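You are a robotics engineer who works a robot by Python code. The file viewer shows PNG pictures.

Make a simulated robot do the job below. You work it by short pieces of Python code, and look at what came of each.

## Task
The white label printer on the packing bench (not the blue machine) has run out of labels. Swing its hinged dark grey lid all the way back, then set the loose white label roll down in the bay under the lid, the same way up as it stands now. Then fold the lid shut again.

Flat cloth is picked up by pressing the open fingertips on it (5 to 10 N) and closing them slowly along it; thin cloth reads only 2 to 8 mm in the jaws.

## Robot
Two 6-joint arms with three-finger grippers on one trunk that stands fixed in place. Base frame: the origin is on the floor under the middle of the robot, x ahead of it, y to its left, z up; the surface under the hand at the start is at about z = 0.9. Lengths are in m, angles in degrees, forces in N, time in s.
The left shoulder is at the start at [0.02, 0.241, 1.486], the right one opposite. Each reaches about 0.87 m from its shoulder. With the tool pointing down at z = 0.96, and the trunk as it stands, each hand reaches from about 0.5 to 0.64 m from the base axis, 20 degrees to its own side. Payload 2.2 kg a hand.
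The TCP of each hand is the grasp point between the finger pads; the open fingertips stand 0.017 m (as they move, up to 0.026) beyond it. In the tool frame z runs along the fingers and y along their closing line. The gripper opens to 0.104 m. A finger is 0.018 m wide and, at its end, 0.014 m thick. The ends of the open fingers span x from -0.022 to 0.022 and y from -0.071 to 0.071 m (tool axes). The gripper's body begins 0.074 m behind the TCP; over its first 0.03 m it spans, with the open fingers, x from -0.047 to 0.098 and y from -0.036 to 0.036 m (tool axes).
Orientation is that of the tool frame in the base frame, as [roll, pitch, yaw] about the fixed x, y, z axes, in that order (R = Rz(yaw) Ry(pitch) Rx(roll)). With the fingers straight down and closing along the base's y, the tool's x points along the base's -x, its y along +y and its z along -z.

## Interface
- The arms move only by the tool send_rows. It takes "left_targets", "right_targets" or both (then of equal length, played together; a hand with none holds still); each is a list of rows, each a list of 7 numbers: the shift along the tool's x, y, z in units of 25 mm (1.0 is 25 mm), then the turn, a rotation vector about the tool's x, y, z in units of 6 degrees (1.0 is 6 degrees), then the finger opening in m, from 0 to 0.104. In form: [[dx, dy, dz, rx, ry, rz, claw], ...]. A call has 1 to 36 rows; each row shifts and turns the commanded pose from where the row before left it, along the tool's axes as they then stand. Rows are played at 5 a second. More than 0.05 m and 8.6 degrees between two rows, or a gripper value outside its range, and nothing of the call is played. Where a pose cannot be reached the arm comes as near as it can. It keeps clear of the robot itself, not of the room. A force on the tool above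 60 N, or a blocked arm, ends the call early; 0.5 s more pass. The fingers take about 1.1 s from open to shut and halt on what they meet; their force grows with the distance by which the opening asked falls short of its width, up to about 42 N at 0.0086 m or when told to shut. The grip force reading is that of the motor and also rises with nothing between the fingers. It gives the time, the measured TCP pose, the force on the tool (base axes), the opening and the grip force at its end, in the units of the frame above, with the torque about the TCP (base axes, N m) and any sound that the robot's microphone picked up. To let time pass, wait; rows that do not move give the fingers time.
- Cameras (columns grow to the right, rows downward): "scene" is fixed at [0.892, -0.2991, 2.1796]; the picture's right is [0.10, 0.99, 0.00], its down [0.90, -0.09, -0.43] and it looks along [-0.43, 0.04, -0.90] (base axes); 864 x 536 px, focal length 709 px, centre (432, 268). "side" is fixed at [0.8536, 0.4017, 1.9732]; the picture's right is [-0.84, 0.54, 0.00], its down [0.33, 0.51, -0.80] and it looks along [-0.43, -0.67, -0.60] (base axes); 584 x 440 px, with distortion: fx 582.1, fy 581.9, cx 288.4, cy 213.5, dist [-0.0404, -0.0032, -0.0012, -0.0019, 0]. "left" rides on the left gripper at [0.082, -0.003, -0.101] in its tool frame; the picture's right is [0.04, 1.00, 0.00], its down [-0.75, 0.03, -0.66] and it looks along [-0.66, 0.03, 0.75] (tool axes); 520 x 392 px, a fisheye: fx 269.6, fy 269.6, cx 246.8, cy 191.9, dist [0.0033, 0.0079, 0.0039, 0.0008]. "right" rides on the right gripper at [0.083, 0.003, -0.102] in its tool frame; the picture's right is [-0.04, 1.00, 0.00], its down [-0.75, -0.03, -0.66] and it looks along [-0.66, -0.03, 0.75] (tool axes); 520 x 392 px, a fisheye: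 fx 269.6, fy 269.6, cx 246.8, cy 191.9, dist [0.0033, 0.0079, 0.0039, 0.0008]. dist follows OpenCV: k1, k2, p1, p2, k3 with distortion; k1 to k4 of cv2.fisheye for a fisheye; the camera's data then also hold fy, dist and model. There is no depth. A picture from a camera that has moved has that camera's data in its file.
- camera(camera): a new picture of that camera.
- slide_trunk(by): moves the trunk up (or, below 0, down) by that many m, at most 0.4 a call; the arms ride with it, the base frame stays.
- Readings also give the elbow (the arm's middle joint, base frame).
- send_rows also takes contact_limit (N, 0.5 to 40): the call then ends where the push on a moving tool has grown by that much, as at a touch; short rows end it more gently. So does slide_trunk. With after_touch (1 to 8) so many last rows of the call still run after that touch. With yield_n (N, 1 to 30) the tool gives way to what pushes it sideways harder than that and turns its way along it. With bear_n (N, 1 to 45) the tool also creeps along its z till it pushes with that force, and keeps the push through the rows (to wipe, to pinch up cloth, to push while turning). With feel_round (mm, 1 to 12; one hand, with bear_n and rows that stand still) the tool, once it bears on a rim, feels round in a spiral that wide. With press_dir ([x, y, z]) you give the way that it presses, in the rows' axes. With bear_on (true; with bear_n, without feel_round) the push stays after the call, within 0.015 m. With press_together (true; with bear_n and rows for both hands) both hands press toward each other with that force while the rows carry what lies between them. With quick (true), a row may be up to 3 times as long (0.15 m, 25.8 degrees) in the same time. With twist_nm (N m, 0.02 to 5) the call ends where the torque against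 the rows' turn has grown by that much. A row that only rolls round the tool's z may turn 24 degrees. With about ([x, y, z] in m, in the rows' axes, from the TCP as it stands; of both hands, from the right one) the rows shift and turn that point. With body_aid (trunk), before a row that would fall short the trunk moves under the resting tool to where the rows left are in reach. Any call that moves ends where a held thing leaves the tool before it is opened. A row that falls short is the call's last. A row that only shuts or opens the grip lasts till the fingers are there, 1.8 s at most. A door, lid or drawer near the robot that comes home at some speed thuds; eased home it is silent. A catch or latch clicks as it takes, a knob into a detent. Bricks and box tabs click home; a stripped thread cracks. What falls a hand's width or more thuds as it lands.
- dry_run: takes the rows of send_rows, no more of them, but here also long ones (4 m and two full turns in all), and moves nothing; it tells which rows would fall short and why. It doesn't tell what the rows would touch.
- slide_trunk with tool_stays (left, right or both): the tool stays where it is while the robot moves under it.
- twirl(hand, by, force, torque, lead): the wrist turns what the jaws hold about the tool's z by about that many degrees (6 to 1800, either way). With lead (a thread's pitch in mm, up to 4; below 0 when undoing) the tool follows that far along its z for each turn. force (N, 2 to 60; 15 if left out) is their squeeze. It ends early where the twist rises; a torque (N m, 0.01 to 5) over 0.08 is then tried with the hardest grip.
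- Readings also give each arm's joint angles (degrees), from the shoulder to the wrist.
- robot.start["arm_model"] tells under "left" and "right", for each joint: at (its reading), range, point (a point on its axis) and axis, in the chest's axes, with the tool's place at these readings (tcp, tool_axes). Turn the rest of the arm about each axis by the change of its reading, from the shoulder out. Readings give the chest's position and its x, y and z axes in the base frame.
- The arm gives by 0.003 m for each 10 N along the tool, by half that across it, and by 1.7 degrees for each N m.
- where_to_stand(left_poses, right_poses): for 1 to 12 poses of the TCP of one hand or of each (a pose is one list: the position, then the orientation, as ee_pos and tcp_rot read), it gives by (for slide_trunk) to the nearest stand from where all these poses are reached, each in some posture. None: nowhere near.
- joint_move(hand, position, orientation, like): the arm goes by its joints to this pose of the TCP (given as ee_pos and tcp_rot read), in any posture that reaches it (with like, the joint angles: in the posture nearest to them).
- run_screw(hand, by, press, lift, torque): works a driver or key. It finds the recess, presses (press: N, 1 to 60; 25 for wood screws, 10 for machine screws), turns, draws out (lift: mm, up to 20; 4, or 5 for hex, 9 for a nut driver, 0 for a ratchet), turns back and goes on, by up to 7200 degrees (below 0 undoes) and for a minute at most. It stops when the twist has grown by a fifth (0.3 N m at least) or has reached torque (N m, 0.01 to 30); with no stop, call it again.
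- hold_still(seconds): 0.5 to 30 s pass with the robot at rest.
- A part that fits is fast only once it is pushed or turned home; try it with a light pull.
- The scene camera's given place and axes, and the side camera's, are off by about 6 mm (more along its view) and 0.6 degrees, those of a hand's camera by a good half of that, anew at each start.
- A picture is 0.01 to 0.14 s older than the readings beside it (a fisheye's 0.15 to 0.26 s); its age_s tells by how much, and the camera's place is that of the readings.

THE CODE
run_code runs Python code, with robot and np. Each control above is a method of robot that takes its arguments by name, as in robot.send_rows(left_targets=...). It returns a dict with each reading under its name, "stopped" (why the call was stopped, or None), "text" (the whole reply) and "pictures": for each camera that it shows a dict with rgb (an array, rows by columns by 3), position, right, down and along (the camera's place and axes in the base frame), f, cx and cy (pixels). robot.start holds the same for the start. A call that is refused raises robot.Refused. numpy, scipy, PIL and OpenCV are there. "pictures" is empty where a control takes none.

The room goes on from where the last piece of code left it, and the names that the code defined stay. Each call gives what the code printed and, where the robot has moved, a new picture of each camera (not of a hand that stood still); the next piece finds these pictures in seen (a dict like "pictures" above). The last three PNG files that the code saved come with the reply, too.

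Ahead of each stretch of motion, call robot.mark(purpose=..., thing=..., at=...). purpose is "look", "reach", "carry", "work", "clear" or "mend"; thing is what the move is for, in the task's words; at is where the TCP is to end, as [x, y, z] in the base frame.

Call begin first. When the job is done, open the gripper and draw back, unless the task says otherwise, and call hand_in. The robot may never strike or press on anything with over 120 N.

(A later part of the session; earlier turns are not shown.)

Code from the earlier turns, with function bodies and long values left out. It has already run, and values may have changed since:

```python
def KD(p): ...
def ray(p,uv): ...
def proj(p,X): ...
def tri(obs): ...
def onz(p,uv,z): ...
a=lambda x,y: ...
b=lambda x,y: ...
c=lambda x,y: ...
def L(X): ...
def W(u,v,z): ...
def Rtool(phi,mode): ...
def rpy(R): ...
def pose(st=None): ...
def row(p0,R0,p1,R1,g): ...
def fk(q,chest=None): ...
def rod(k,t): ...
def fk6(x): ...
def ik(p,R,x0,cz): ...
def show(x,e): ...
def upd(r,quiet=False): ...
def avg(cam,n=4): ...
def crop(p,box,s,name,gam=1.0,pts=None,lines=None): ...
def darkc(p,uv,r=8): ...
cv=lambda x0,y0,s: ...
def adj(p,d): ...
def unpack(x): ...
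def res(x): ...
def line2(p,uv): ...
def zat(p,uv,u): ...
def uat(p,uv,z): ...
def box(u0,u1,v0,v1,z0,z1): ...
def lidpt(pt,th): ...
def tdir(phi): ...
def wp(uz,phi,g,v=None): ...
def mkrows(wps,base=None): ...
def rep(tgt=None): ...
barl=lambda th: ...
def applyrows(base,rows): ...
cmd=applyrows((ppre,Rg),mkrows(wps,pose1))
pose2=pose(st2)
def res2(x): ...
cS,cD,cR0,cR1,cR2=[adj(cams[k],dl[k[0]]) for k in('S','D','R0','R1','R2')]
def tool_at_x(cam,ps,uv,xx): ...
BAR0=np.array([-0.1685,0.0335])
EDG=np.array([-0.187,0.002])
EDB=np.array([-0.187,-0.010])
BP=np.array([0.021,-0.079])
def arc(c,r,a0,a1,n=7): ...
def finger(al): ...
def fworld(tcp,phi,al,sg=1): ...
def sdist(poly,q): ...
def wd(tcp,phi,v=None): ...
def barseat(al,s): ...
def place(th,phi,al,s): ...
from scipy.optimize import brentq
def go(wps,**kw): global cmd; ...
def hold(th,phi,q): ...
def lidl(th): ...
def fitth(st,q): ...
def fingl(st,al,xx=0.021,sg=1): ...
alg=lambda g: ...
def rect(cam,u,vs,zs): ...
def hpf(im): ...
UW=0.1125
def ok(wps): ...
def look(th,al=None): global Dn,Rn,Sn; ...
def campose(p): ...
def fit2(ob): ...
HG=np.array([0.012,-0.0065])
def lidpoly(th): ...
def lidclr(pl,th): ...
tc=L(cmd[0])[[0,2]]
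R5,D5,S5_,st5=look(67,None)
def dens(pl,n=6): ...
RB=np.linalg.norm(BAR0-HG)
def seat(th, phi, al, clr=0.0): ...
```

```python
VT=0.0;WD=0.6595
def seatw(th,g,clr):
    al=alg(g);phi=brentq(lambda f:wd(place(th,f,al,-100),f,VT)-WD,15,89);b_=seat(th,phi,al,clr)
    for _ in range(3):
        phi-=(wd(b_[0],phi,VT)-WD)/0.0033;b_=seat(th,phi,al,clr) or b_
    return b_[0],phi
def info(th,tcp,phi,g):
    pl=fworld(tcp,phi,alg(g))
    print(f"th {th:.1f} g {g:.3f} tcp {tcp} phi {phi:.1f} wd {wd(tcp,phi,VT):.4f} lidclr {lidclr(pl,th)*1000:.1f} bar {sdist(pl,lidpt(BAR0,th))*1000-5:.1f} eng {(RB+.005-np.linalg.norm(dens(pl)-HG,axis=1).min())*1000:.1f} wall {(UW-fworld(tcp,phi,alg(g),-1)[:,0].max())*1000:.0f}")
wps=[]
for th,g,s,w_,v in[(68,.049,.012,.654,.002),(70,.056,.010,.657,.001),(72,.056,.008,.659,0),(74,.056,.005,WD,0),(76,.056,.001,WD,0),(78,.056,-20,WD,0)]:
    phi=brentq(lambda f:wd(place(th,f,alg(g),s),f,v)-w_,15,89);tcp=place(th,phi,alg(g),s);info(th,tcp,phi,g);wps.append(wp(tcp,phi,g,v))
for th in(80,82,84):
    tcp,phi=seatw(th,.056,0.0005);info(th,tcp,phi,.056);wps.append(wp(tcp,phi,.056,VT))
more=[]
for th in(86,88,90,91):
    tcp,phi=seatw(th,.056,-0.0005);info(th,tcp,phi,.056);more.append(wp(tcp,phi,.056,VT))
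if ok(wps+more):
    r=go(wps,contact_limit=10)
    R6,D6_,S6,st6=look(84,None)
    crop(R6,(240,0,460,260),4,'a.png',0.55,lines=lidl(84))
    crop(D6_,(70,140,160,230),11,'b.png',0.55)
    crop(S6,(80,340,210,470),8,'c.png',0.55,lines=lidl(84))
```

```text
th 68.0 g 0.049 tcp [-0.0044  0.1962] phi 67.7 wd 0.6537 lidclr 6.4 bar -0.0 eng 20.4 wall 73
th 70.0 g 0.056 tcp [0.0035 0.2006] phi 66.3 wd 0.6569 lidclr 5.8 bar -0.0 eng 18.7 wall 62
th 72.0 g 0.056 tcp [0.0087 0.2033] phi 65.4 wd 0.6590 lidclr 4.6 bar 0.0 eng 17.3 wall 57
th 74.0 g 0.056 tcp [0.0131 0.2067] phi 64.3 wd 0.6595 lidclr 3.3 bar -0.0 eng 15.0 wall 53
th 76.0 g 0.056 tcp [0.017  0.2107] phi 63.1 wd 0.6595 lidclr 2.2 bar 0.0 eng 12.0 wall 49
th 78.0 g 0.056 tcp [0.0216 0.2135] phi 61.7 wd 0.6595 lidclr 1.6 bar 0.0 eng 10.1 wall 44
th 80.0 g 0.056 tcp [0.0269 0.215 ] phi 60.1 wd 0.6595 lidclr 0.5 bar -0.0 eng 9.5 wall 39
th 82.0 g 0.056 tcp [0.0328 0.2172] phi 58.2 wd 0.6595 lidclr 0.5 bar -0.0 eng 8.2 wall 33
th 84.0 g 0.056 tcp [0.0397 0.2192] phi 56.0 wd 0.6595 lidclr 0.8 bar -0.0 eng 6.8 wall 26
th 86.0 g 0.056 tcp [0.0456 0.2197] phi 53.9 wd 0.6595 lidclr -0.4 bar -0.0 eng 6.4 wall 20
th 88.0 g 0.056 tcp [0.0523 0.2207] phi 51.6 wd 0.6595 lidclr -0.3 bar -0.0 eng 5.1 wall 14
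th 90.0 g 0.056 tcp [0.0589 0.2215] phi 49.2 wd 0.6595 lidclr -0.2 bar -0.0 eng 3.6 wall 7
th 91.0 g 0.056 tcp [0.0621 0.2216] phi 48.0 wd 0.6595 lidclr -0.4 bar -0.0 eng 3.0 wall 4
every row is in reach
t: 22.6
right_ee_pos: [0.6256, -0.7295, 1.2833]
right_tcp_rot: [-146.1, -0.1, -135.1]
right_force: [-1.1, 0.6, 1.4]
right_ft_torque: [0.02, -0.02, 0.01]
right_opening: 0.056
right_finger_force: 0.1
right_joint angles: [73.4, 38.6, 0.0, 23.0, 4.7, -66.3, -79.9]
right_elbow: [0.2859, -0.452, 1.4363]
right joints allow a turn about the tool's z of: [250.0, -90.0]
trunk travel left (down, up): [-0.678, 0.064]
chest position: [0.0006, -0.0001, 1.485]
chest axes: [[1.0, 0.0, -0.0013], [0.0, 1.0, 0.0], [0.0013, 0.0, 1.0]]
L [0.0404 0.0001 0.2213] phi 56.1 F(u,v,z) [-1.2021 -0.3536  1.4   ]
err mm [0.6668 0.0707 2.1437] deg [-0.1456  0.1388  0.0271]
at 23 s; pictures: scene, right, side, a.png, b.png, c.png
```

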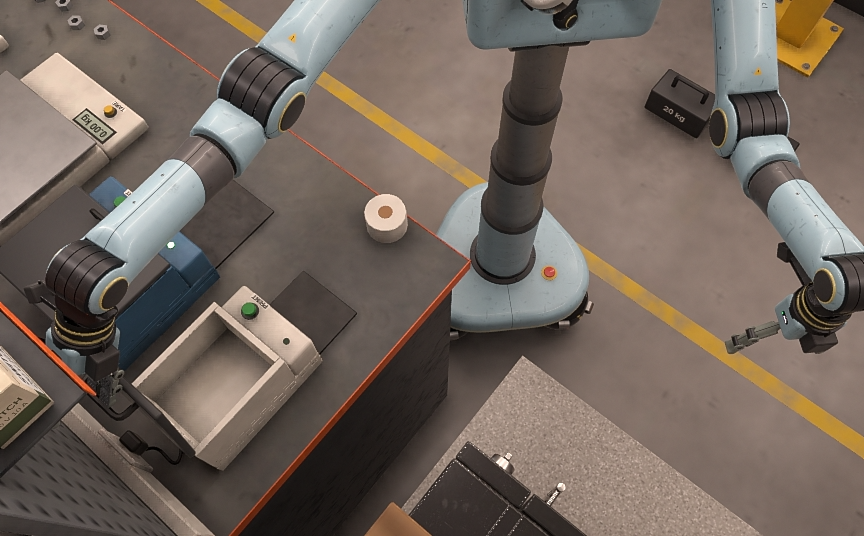

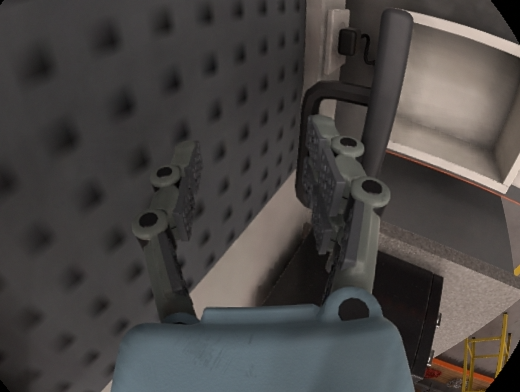

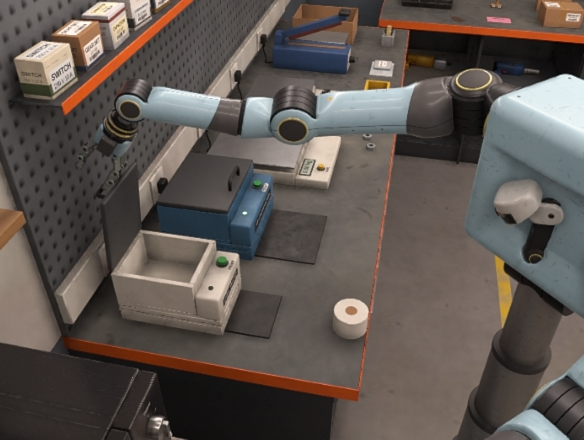

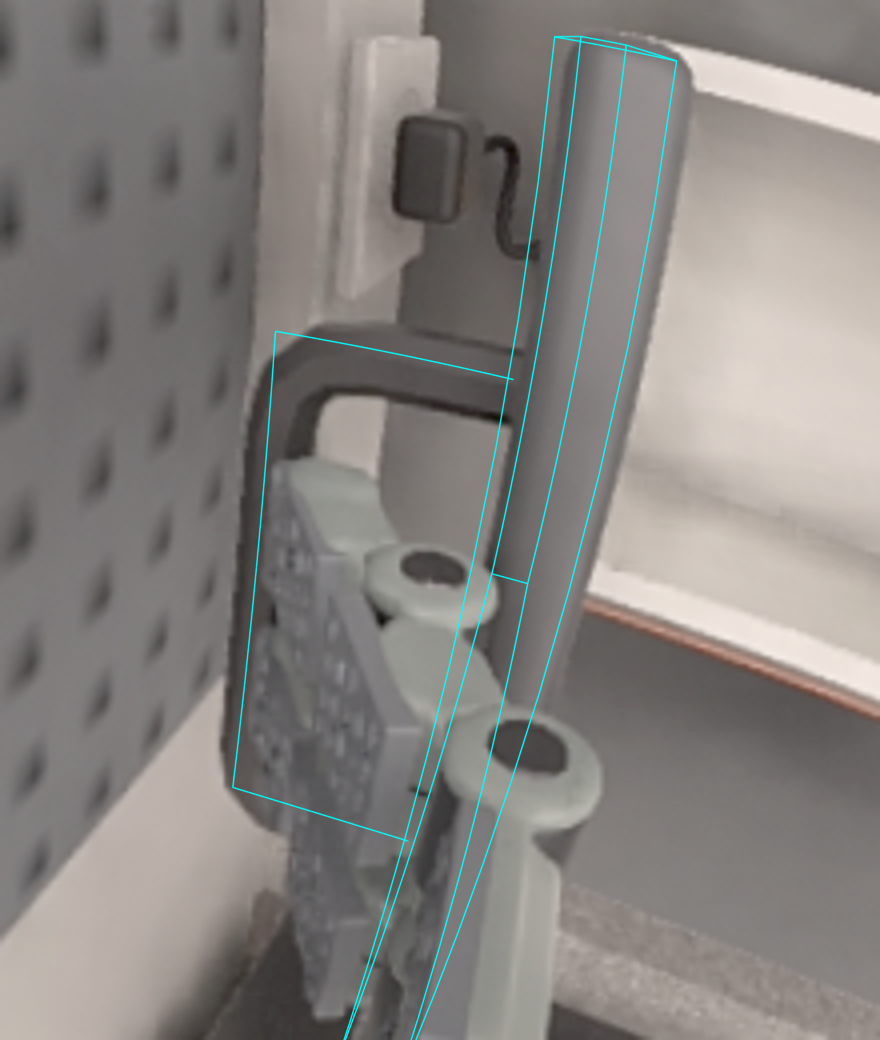

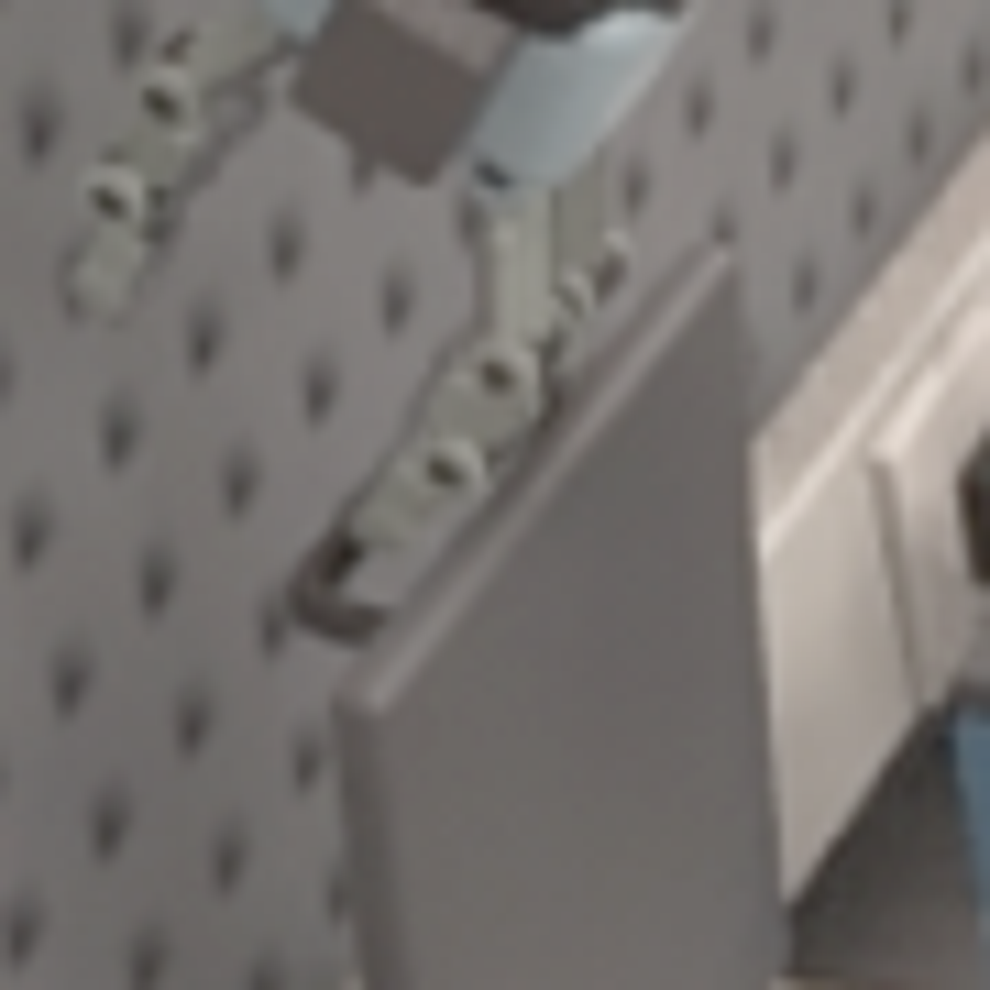

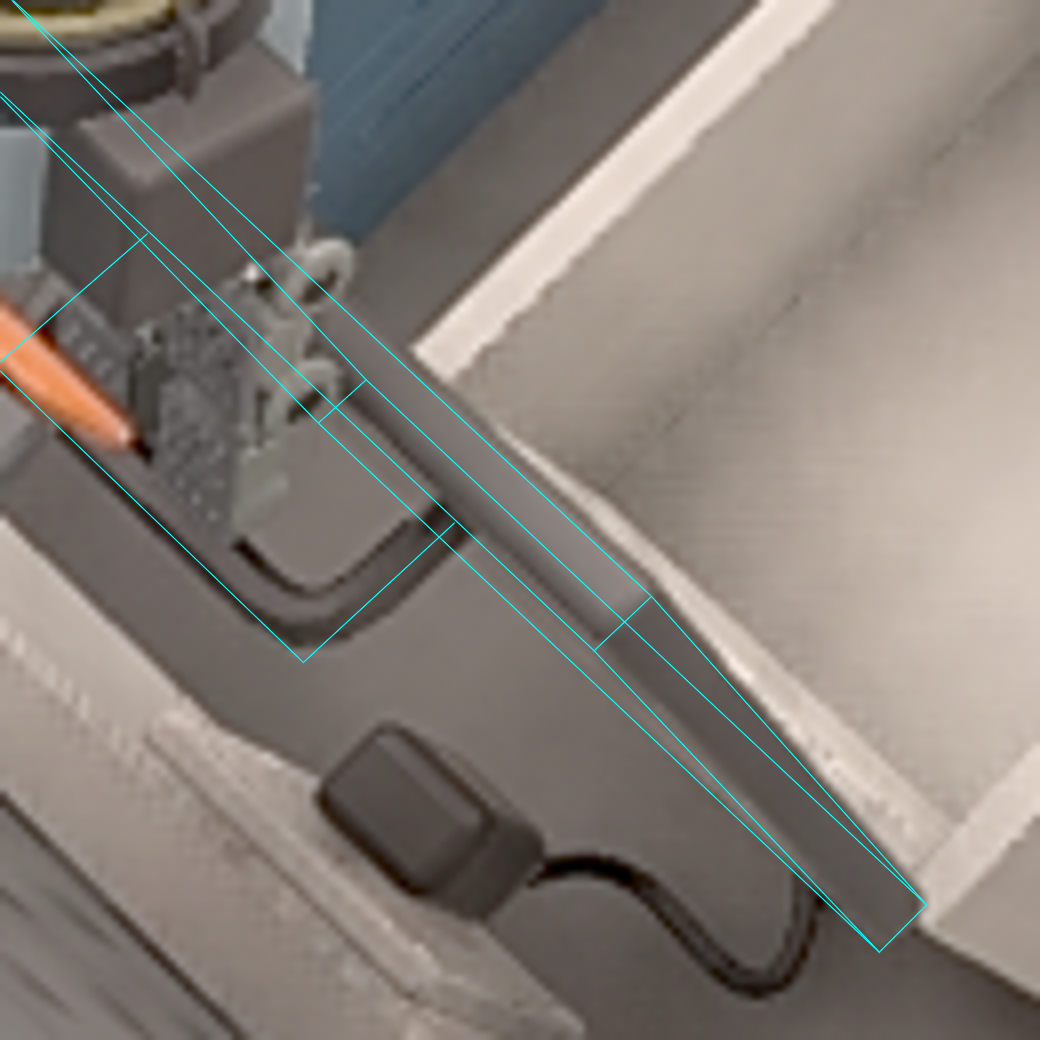

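```python
r=robot.hold_still(seconds=0.6);upd(r);rep((cmd[0],cmd[1]))
d6=cv(70,140,11);s6=cv(80,340,8);r6=cv(240,0,4)
pd_=L(tri([(S6,s6(311,404)),(D6_,d6(444,470))])[0]);pm_=L(tri([(S6,s6(319,283)),(D6_,d6(497,374))])[0])
bar6=fit2([(S6,s6(250,584),1),(D6_,d6(325,570),1)])[0]
print('pins',pd_,pm_,'bar',bar6,lidpt(BAR0,83.6))
print('corner',L(tri([(S6,s6(622,617)),(D6_,d6(358,700))])[0]),lidpt([-0.186,-0.004],83.6))
t=np.radians(alg(.056));dd=np.array([0.0284,-0.0015])-BP;q=BP+[dd[0]*np.cos(t)+dd[1]*np.sin(t),-dd[0]*np.sin(t)+dd[1]*np.cos(t)]
print('pin at commanded',L(cmd[0]+cmd[1]@[-.0226,q[0],q[1]]))
o,da=ray(R6,r6(380,360));th=83.6
print('wall',[ (round(u,4),round(np.corrcoef([hpf(rect(c_,u,np.arange(0.0,-0.12,-.001),np.arange(0.26,0.05,-.001))[0])[20:,45:].ravel() for c_ in(R6,cD)])[0,1],2)) for u in np.arange(0.108,0.119,0.001)])
```

```text
t: 23.1
right_ee_pos: [0.6257, -0.7297, 1.2832]
right_tcp_rot: [-146.0, -0.1, -135.0]
right_force: [0.0, 0.4, 2.6]
right_mean force: [-0.22, 0.58, 1.76]
right_ft_torque: [0.06, -0.01, -0.02]
right_opening: 0.056
right_finger_force: 0.1
right_joint angles: [73.2, 38.7, 0.0, 23.3, 4.9, -66.3, -79.9]
right_elbow: [0.2824, -0.4602, 1.4366]
trunk travel left (down, up): [-0.678, 0.064]
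chest position: [0.0007, -0.0, 1.485]
chest axes: [[1.0, 0.0001, -0.0014], [-0.0001, 1.0, 0.0], [0.0014, 0.0, 1.0]]
L [0.0406 0.     0.2212] phi 56.0 F(u,v,z) [-0.2828  0.2828  2.6   ]
err mm [0.8789 0.     2.0437] deg [-0.0455  0.0829 -0.056 ]
pins [0.0008 0.0241 0.2034] [-0.015   0.0225  0.2276] bar [0.0298 0.1779] [0.0316 0.1773]
corner [-0.0076  0.0848  0.1912] [-0.0076  0.1905]
pin at commanded [0.0037 0.0226 0.1993]
wall [(np.float64(0.108), np.float64(0.06)), (np.float64(0.109), np.float64(0.09)), (np.float64(0.11), np.float64(0.12)), (np.float64(0.111), np.float64(0.12)), (np.float64(0.112), np.float64(0.12)), (np.float64(0.113), np.float64(0.09)), (np.float64(0.114), np.float64(0.05)), (np.float64(0.115), np.float64(0.0)), (np.float64(0.116), np.float64(-0.04)), (np.float64(0.117), np.float64(-0.07)), (np.float64(0.118), np.float64(-0.08))]
at 23 s; pictures: scene, side
```

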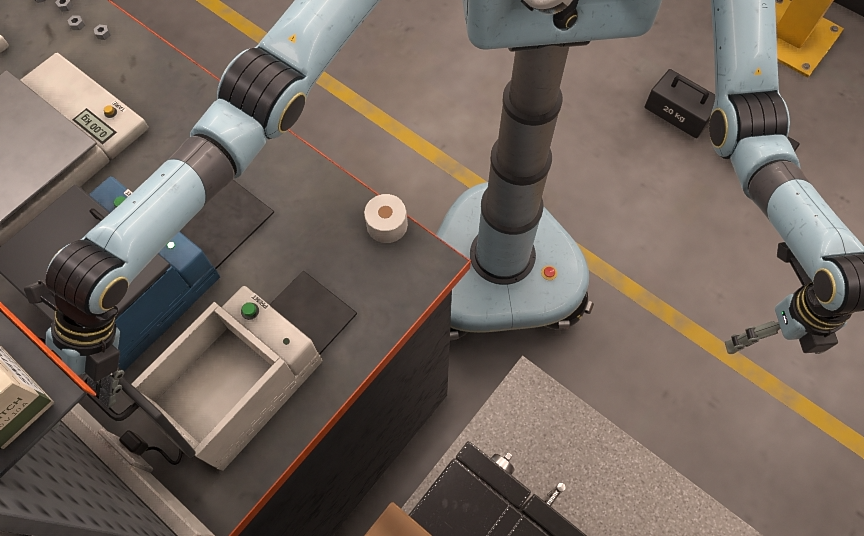

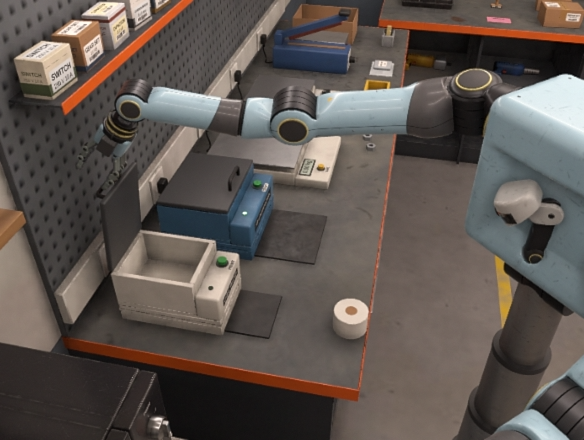

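```python
wps=[]
for th,dz in((86,0),(88,-0.0003),(89.7,-0.0005)):
    tcp,phi=seatw(th,.056,-0.0005);tcp=tcp+[0,dz];info(th,tcp,phi,.056);wps.append(wp(tcp,phi,.056,VT))
r=go(wps,contact_limit=12)
R7,D7,S7,st7=look(90,None)
crop(R7,(180,0,460,260),4,'a.png',0.55)
crop(D7,(60,140,150,230),11,'b.png',0.55)
crop(S7,(80,340,210,470),8,'c.png',0.55,lines=lidl(90))
```

```text
th 86.0 g 0.056 tcp [0.0456 0.2197] phi 53.9 wd 0.6595 lidclr -0.4 bar -0.0 eng 6.4 wall 20
th 88.0 g 0.056 tcp [0.0523 0.2204] phi 51.6 wd 0.6595 lidclr -0.5 bar -0.2 eng 5.4 wall 14
th 89.7 g 0.056 tcp [0.058  0.2209] phi 49.5 wd 0.6595 lidclr -0.5 bar -0.4 eng 4.3 wall 8
t: 24.3
right_ee_pos: [0.637, -0.7409, 1.2849]
right_tcp_rot: [-139.8, 0.2, -135.1]
right_force: [1.2, 0.2, 3.8]
right_ft_torque: [0.06, 0.08, -0.01]
right_opening: 0.056
right_finger_force: 0.1
right_joint angles: [71.8, 38.6, 0.0, 23.3, 4.3, -59.2, -78.9]
right_elbow: [0.2861, -0.459, 1.4278]
right joints allow a turn about the tool's z of: [250.0, -90.0]
trunk travel left (down, up): [-0.678, 0.064]
chest position: [0.0005, -0.0001, 1.485]
chest axes: [[1.0, -0.0001, -0.0013], [0.0001, 1.0, 0.0], [0.0013, 0.0, 1.0]]
L [0.0565 0.0001 0.2229] phi 49.8 F(u,v,z) [0.7071 0.9899 3.8   ]
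err mm [-1.495   0.0707  1.9726] deg [-0.2672 -0.0877  0.2057]
at 24 s; pictures: scene, right, side, a.png, b.png, c.png
```

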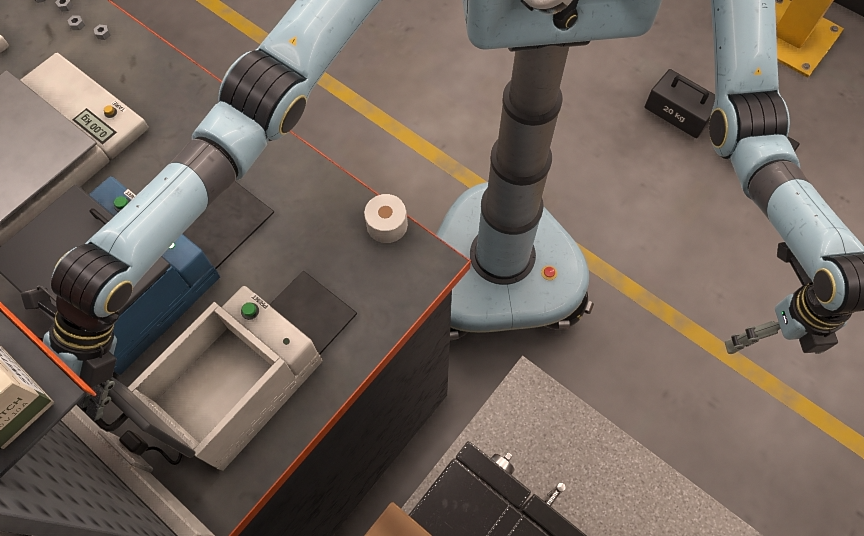

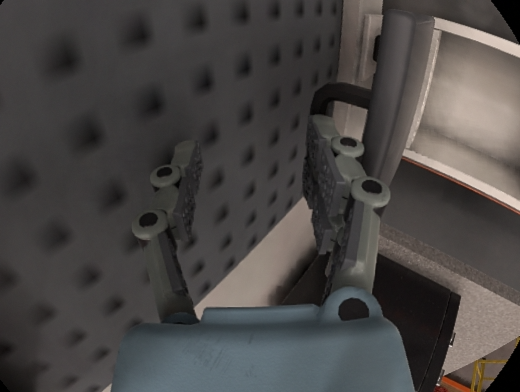

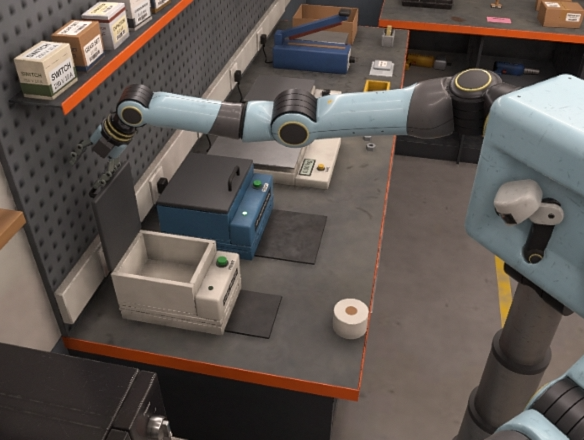

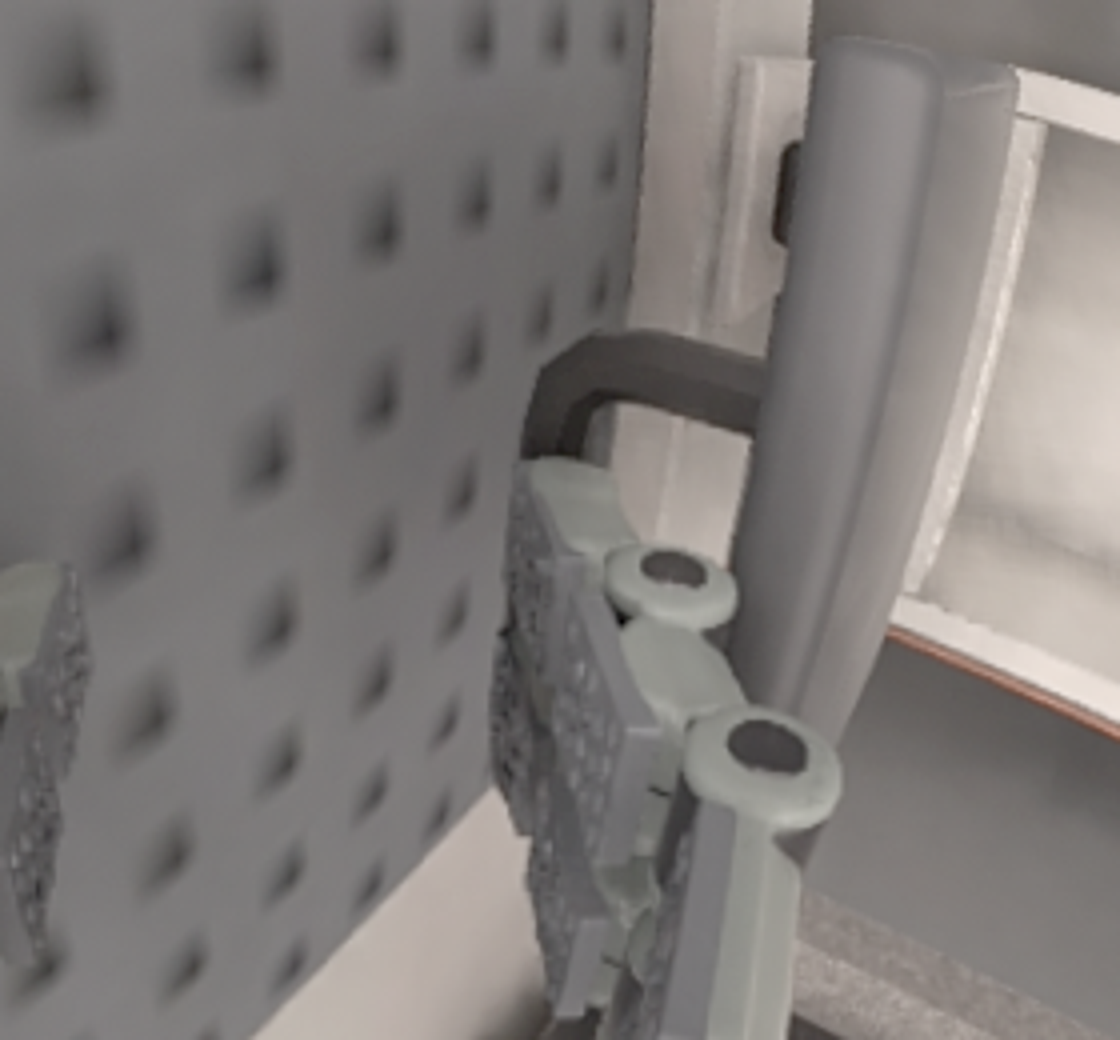

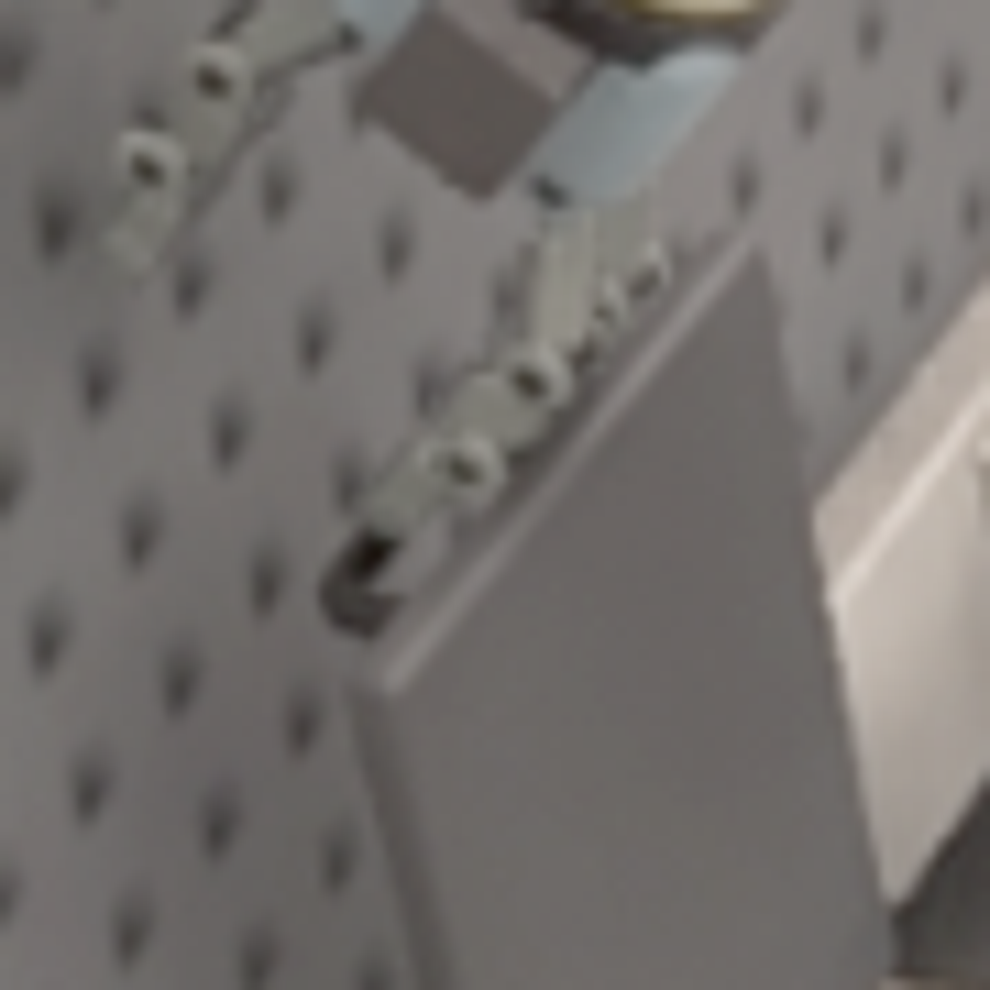

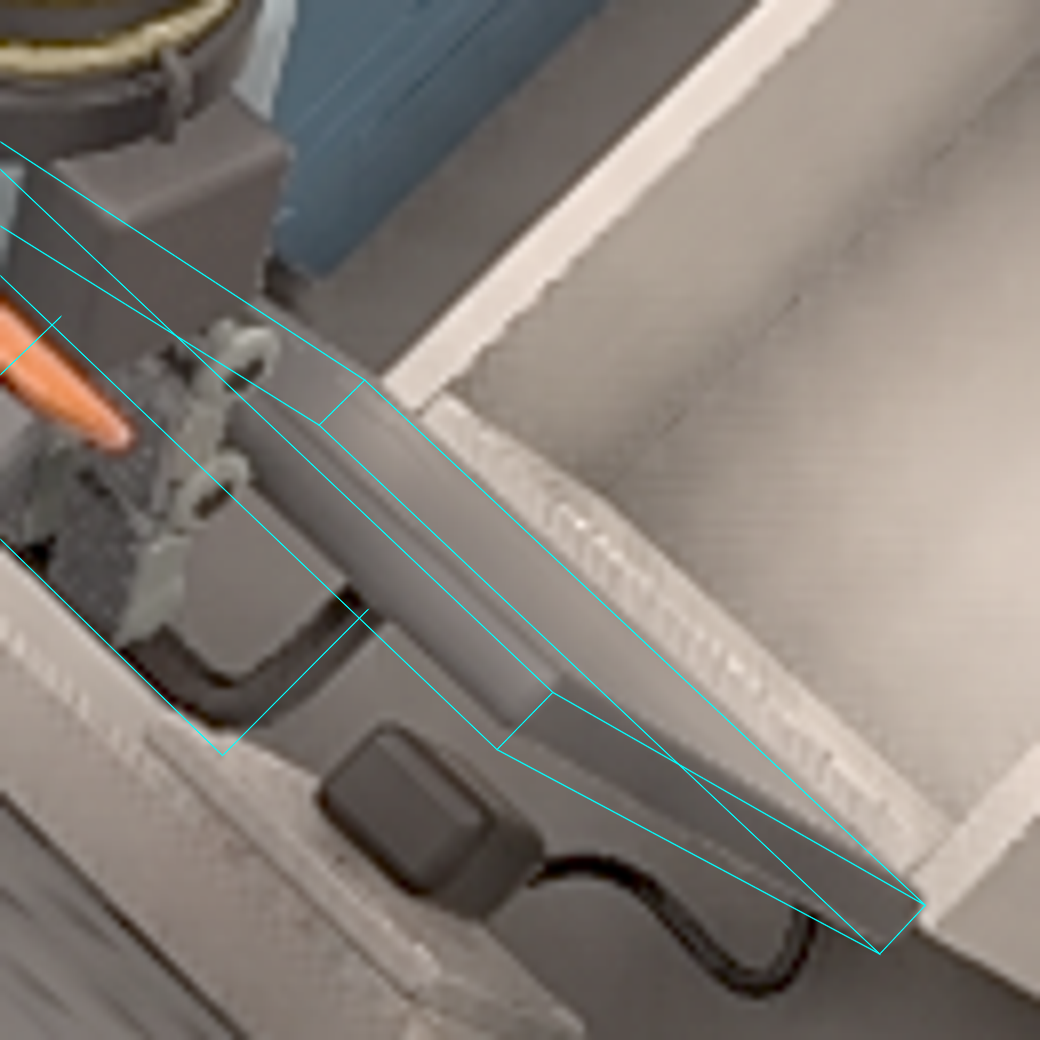

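```python
tc=L(cmd[0])[[0,2]];T0=fworld(tc,phi,alg(.056))[3];d0=T0-HG;rad0=np.linalg.norm(d0);ang0=np.degrees(np.arctan2(d0[0],d0[1]));print(rad0,ang0)
def tipat(rad,ang,g,w_=WD):
    T=HG+rad*np.array([np.sin(np.radians(ang)),np.cos(np.radians(ang))]);f=finger(alg(g))[3]
    tf=lambda ph:T-f[0]*tdir(ph)[1]-f[1]*tdir(ph)[0]
    ph=brentq(lambda ph:wd(tf(ph),ph,VT)-w_,15,89);return tf(ph),ph
wps=[]
for da,dr_,g,th in[(1.4,0,.049,91.1),(2.8,0.0003,.042,92.5),(4.3,.002,.035,94),(5.8,.004,.028,96),(7.3,.005,.021,99),(8.8,.006,.014,103)]:
    tcp,ph=tipat(rad0+dr_,ang0+da,g);info(th,tcp,ph,g);wps.append(wp(tcp,ph,g,VT))
    pl=fworld(tcp,ph,alg(g));print('   knuckle radial',np.linalg.norm(pl[6:13]-HG,axis=1).min().round(4),'tip',np.linalg.norm(pl[:6]-HG,axis=1).min().round(4),'edge',np.linalg.norm(EDG-HG).round(4))
ok(wps)
```

```text
0.1855632654562988 9.916917543867013
th 91.1 g 0.049 tcp [0.059  0.2183] phi 49.1 wd 0.6595 lidclr -2.5 bar -0.1 eng 4.3 wall 10
   knuckle radial 0.1952 tip 0.1856 edge 0.1992
th 92.5 g 0.042 tcp [0.0601 0.2157] phi 48.6 wd 0.6595 lidclr -4.1 bar 0.3 eng 4.0 wall 11
   knuckle radial 0.194 tip 0.1859 edge 0.1992
th 94.0 g 0.035 tcp [0.0618 0.2141] phi 47.9 wd 0.6595 lidclr -4.7 bar 1.7 eng 2.3 wall 12
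   knuckle radial 0.194 tip 0.1876 edge 0.1992
th 96.0 g 0.028 tcp [0.0637 0.2124] phi 47.1 wd 0.6595 lidclr -4.7 bar 4.6 eng 0.6 wall 12
   knuckle radial 0.1942 tip 0.1893 edge 0.1992
th 99.0 g 0.021 tcp [0.0656 0.2095] phi 46.2 wd 0.6595 lidclr -4.9 bar 9.3 eng -0.1 wall 13
   knuckle radial 0.1931 tip 0.19 edge 0.1992
th 103.0 g 0.014 tcp [0.0676 0.2064] phi 45.3 wd 0.6595 lidclr -4.9 bar 17.3 eng -0.8 wall 14
   knuckle radial 0.1921 tip 0.1907 edge 0.1992
every row is in reach
at 24 s; pictures: scene, side
```

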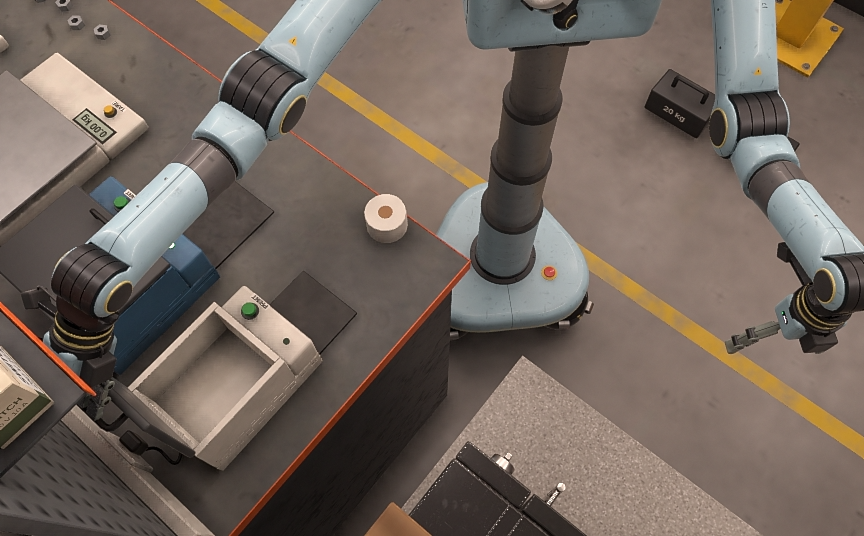

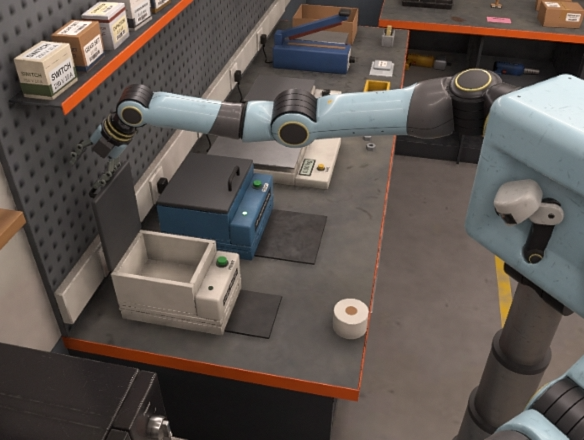

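```python
wps=[]
for da,kr,g in[(1.4,.1960,.052),(2.8,.1958,.046),(4.3,.1962,.040),(5.8,.1970,.034),(7.3,.1990,.028)]:
    f=lambda rr:np.linalg.norm(fworld(*tipat(rr,ang0+da,g),alg(g))[6:13]-HG,axis=1).min()-kr
    rr=brentq(f,0.18,0.21);tcp,ph=tipat(rr,ang0+da,g);info(89.7+da,tcp,ph,g);print('   tip',rr);wps.append(wp(tcp,ph,g,VT))
r=go(wps,contact_limit=14)
R8,D8,S8,st8=look(97,None)
crop(R8,(180,0,480,260),4,'a.png',0.55)
crop(D8,(50,140,170,290),7,'b.png',0.55,lines=lidl(97))
crop(S8,(60,340,210,470),7,'c.png',0.55,lines=lidl(97))
```

```text
th 91.1 g 0.052 tcp [0.0601 0.2198] phi 48.7 wd 0.6595 lidclr -1.7 bar 0.2 eng 3.7 wall 7
   tip 0.18621590118740017
th 92.5 g 0.046 tcp [0.0618 0.2185] phi 48.0 wd 0.6595 lidclr -2.4 bar 1.3 eng 2.4 wall 8
   tip 0.18745369430909167
th 94.0 g 0.040 tcp [0.0639 0.2175] phi 47.2 wd 0.6595 lidclr -2.6 bar 3.2 eng 0.4 wall 8
   tip 0.18945480656940644
th 95.5 g 0.034 tcp [0.0662 0.2169] phi 46.2 wd 0.6595 lidclr -2.2 bar 5.3 eng -1.9 wall 8
   tip 0.19203027659972036
th 97.0 g 0.028 tcp [0.0691 0.2173] phi 45.0 wd 0.6595 lidclr -0.2 bar 8.5 eng -5.7 wall 7
   tip 0.19610306547146117
t: 25.7
right_ee_pos: [0.646, -0.7512, 1.2795]
right_tcp_rot: [-135.3, -0.3, -135.2]
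right_force: [0.5, 0.2, 0.0]
right_ft_torque: [0.03, -0.01, 0.0]
right_opening: 0.0284
right_finger_force: 0.2
right_joint angles: [70.8, 38.4, 0.0, 22.0, 3.2, -52.5, -77.9]
right_elbow: [0.2837, -0.4526, 1.423]
right joints allow a turn about the tool's z of: [250.0, -90.0]
trunk travel left (down, up): [-0.678, 0.064]
chest position: [0.0008, -0.0003, 1.485]
chest axes: [[1.0, 0.0, -0.0015], [0.0, 1.0, 0.0002], [0.0015, -0.0002, 1.0]]
L [ 0.0701 -0.0008  0.2175] phi 45.3 F(u,v,z) [0.2121 0.495  0.    ]
err mm [ 1.0124 -0.8485  0.2376] deg [-0.2674  0.3538 -0.0697]
at 26 s; pictures: scene, right, side, a.png, b.png, c.png
```

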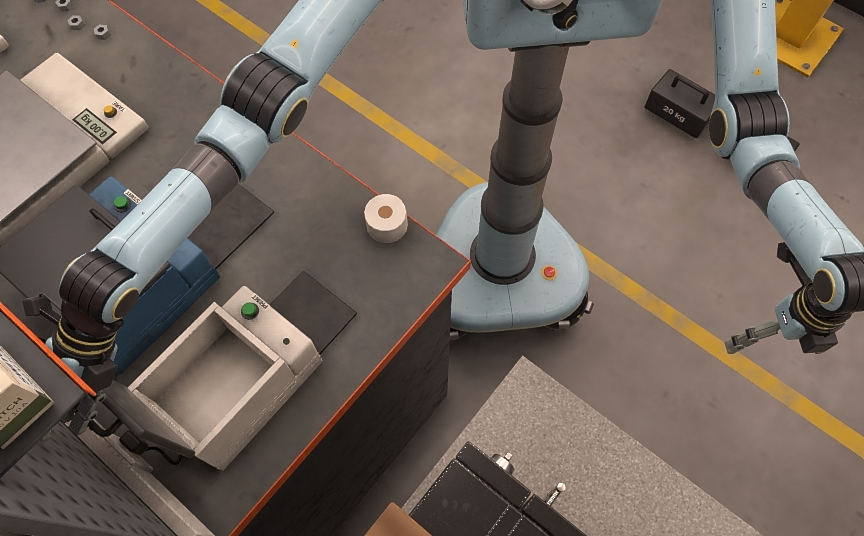

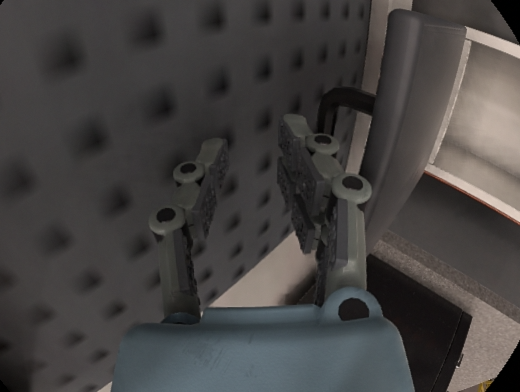

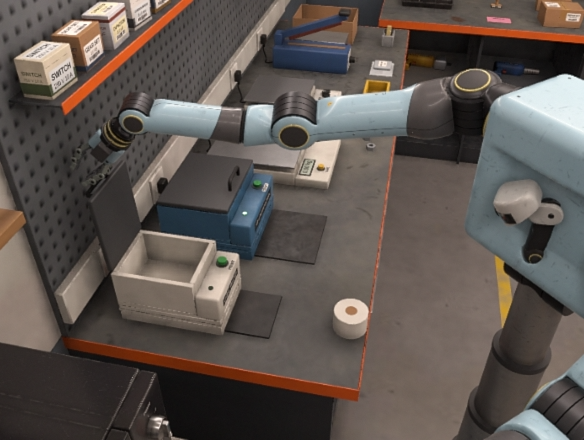

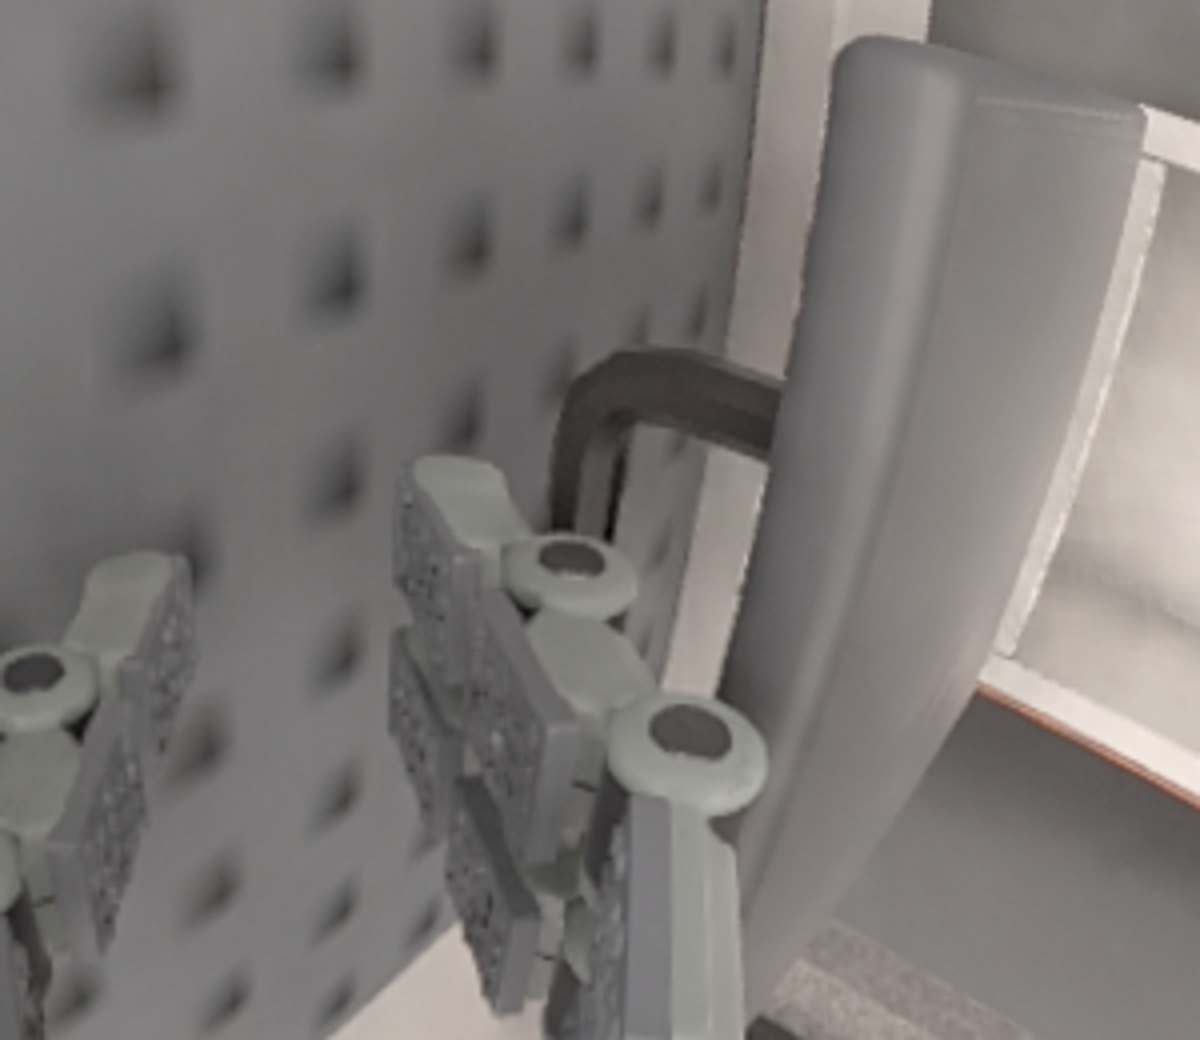

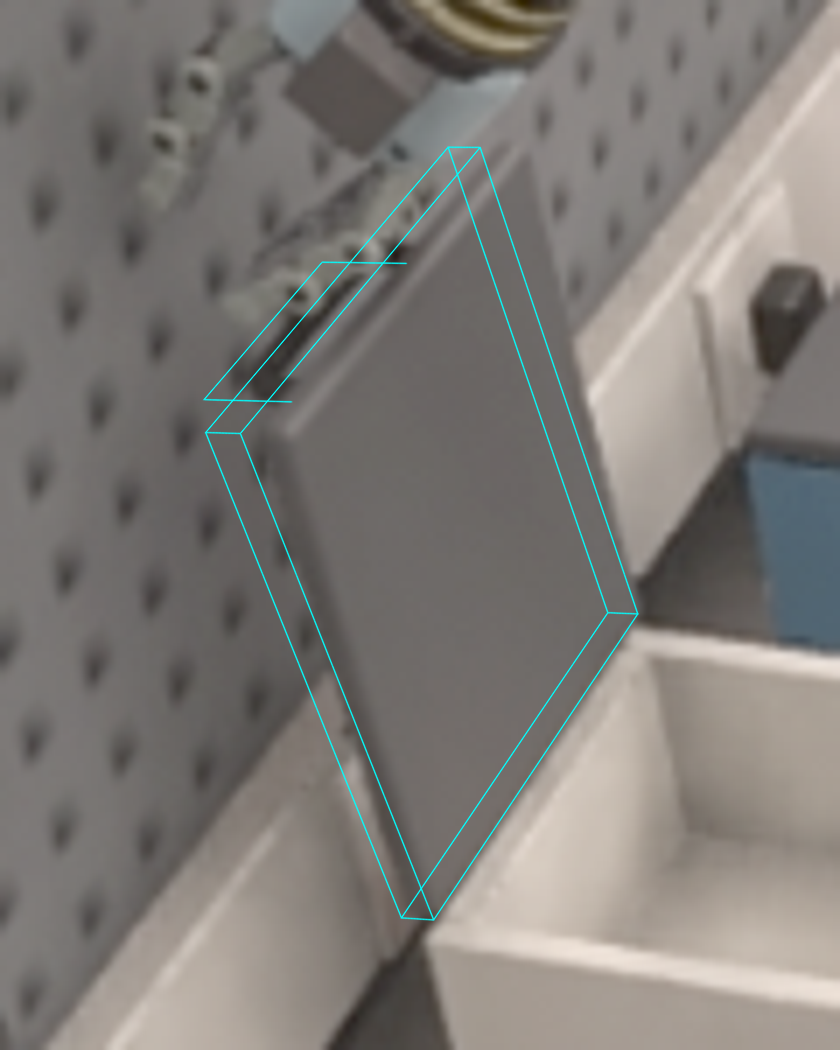

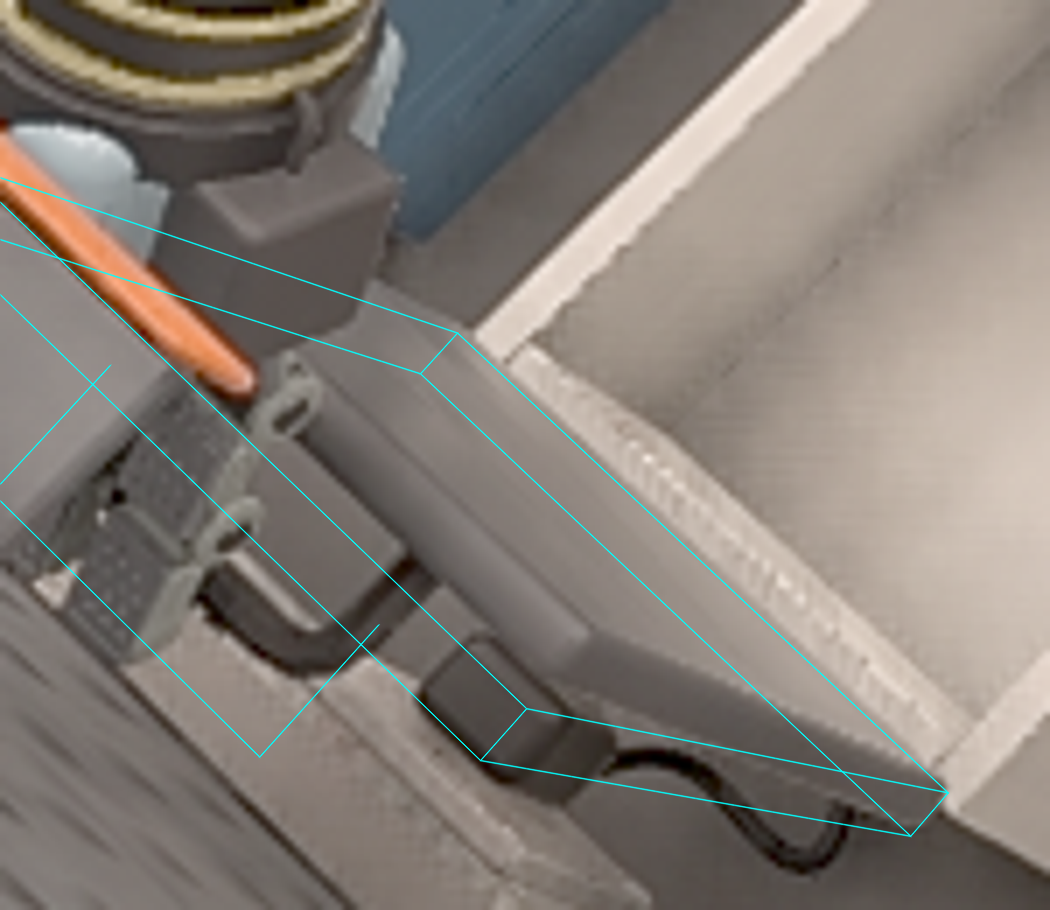

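```python
def lidangle(Dv,uv):  # from the near top corner (mid thickness) in the side picture
    f=lambda t:np.linalg.norm(proj(Dv,W(lidpt([-0.186,-0.008],t)[0],0.085,lidpt([-0.186,-0.008],t)[1]))[0]-uv)
    ts=np.arange(0,115,.1);return ts[np.argmin([f(t) for t in ts])]
print(lidangle(D8,cv(50,140,7)(290,433)))
def lidaxes(th): t=np.radians(th);return np.array([-np.cos(t),np.sin(t)]),np.array([np.sin(t),np.cos(t)])
def strad(th,phi,g,dep,gap=0.0):
    # lower fingers 'gap' from the lid's underside, upper fingertip 'dep' inside its front edge
    a_,n_=lidaxes(th);lo=fworld(np.zeros(2),phi,alg(g));up=fworld(np.zeros(2),phi,alg(g),-1);E=lidpt(EDB,th)
    return n_*(E@n_-gap-(lo[:5]@n_).max())+a_*(E@a_-dep-up[0]@a_)
def info2(th,tcp,phi,g,v=0):
    lo=fworld(tcp,phi,alg(g));up=fworld(tcp,phi,alg(g),-1)
    print(f"th {th:.1f} g {g:.3f} tcp {tcp} phi {phi:.1f} wd {wd(tcp,phi,v):.4f} lo {lidclr(lo,th)*1000:.1f} up {lidclr(up,th)*1000:.1f} bar {min(sdist(up,lidpt(BAR0,th)),sdist(lo,lidpt(BAR0,th)))*1000-5:.1f} wall {(UW-up[:,0].max())*1000:.0f}")
te=strad(91,47,.048,.006,.005);print(te)
path=[((0.062,0.226),45,.028),((0.047,0.235),45,.028),((0.028,0.239),45.5,.028),((0.008,0.238),46,.030),((-0.003,0.228),46.5,.040),((-0.002,0.212),47,.048),((0.003,0.198),47,.048),(te,47,.048)]
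wps=[]
for t_,ph,g in path: t_=np.array(t_);info2(91,t_,ph,g);wps.append(wp(t_,ph,g,VT))
push=[]
for th in np.arange(90,107.1,0.75):
    t_=strad(th,47,.048,.006);push.append(wp(t_,47,.048,VT))
    if round(th,2)%3==0: info2(th,t_,47,.048)
ok(wps+push)
```

```text
91.9
[0.0064 0.1884]
th 91.0 g 0.028 tcp [0.062 0.226] phi 45.0 wd 0.6517 lo 13.0 up 68.8 bar 12.3 wall 14
th 91.0 g 0.028 tcp [0.047 0.235] phi 45.0 wd 0.6363 lo 15.1 up 61.5 bar 21.3 wall 29
th 91.0 g 0.028 tcp [0.028 0.239] phi 45.5 wd 0.6185 lo 10.8 up 49.7 bar 33.7 wall 48
th 91.0 g 0.030 tcp [0.008 0.238] phi 46.0 wd 0.6000 lo 9.4 up 39.6 bar 47.7 wall 67
th 91.0 g 0.040 tcp [-0.003  0.228] phi 46.5 wd 0.5909 lo 12.0 up 31.2 bar 51.0 wall 75
th 91.0 g 0.048 tcp [-0.002  0.212] phi 47.0 wd 0.5944 lo 13.8 up 19.7 bar 37.3 wall 71
th 91.0 g 0.048 tcp [0.003 0.198] phi 47.0 wd 0.6008 lo 8.5 up 13.4 bar 22.6 wall 66
th 91.0 g 0.048 tcp [0.0064 0.1884] phi 47.0 wd 0.6053 lo 5.0 up 10.1 bar 12.6 wall 63
th 90.0 g 0.048 tcp [0.0086 0.1889] phi 47.0 wd 0.6074 lo 0.0 up 14.8 bar 9.8 wall 61
th 93.0 g 0.048 tcp [0.0169 0.187 ] phi 47.0 wd 0.6158 lo 0.0 up 12.5 bar 10.7 wall 52
th 96.0 g 0.048 tcp [0.025  0.1849] phi 47.0 wd 0.6240 lo 0.0 up 10.1 bar 11.9 wall 44
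th 99.0 g 0.048 tcp [0.0328 0.1824] phi 47.0 wd 0.6321 lo 0.0 up 7.8 bar 13.2 wall 36
th 102.0 g 0.048 tcp [0.0405 0.1796] phi 47.0 wd 0.6400 lo -0.0 up 5.6 bar 14.6 wall 29
th 105.0 g 0.048 tcp [0.048  0.1766] phi 47.0 wd 0.6478 lo -0.0 up 3.5 bar 16.3 wall 21
every row is in reach
at 26 s; pictures: scene, side
```

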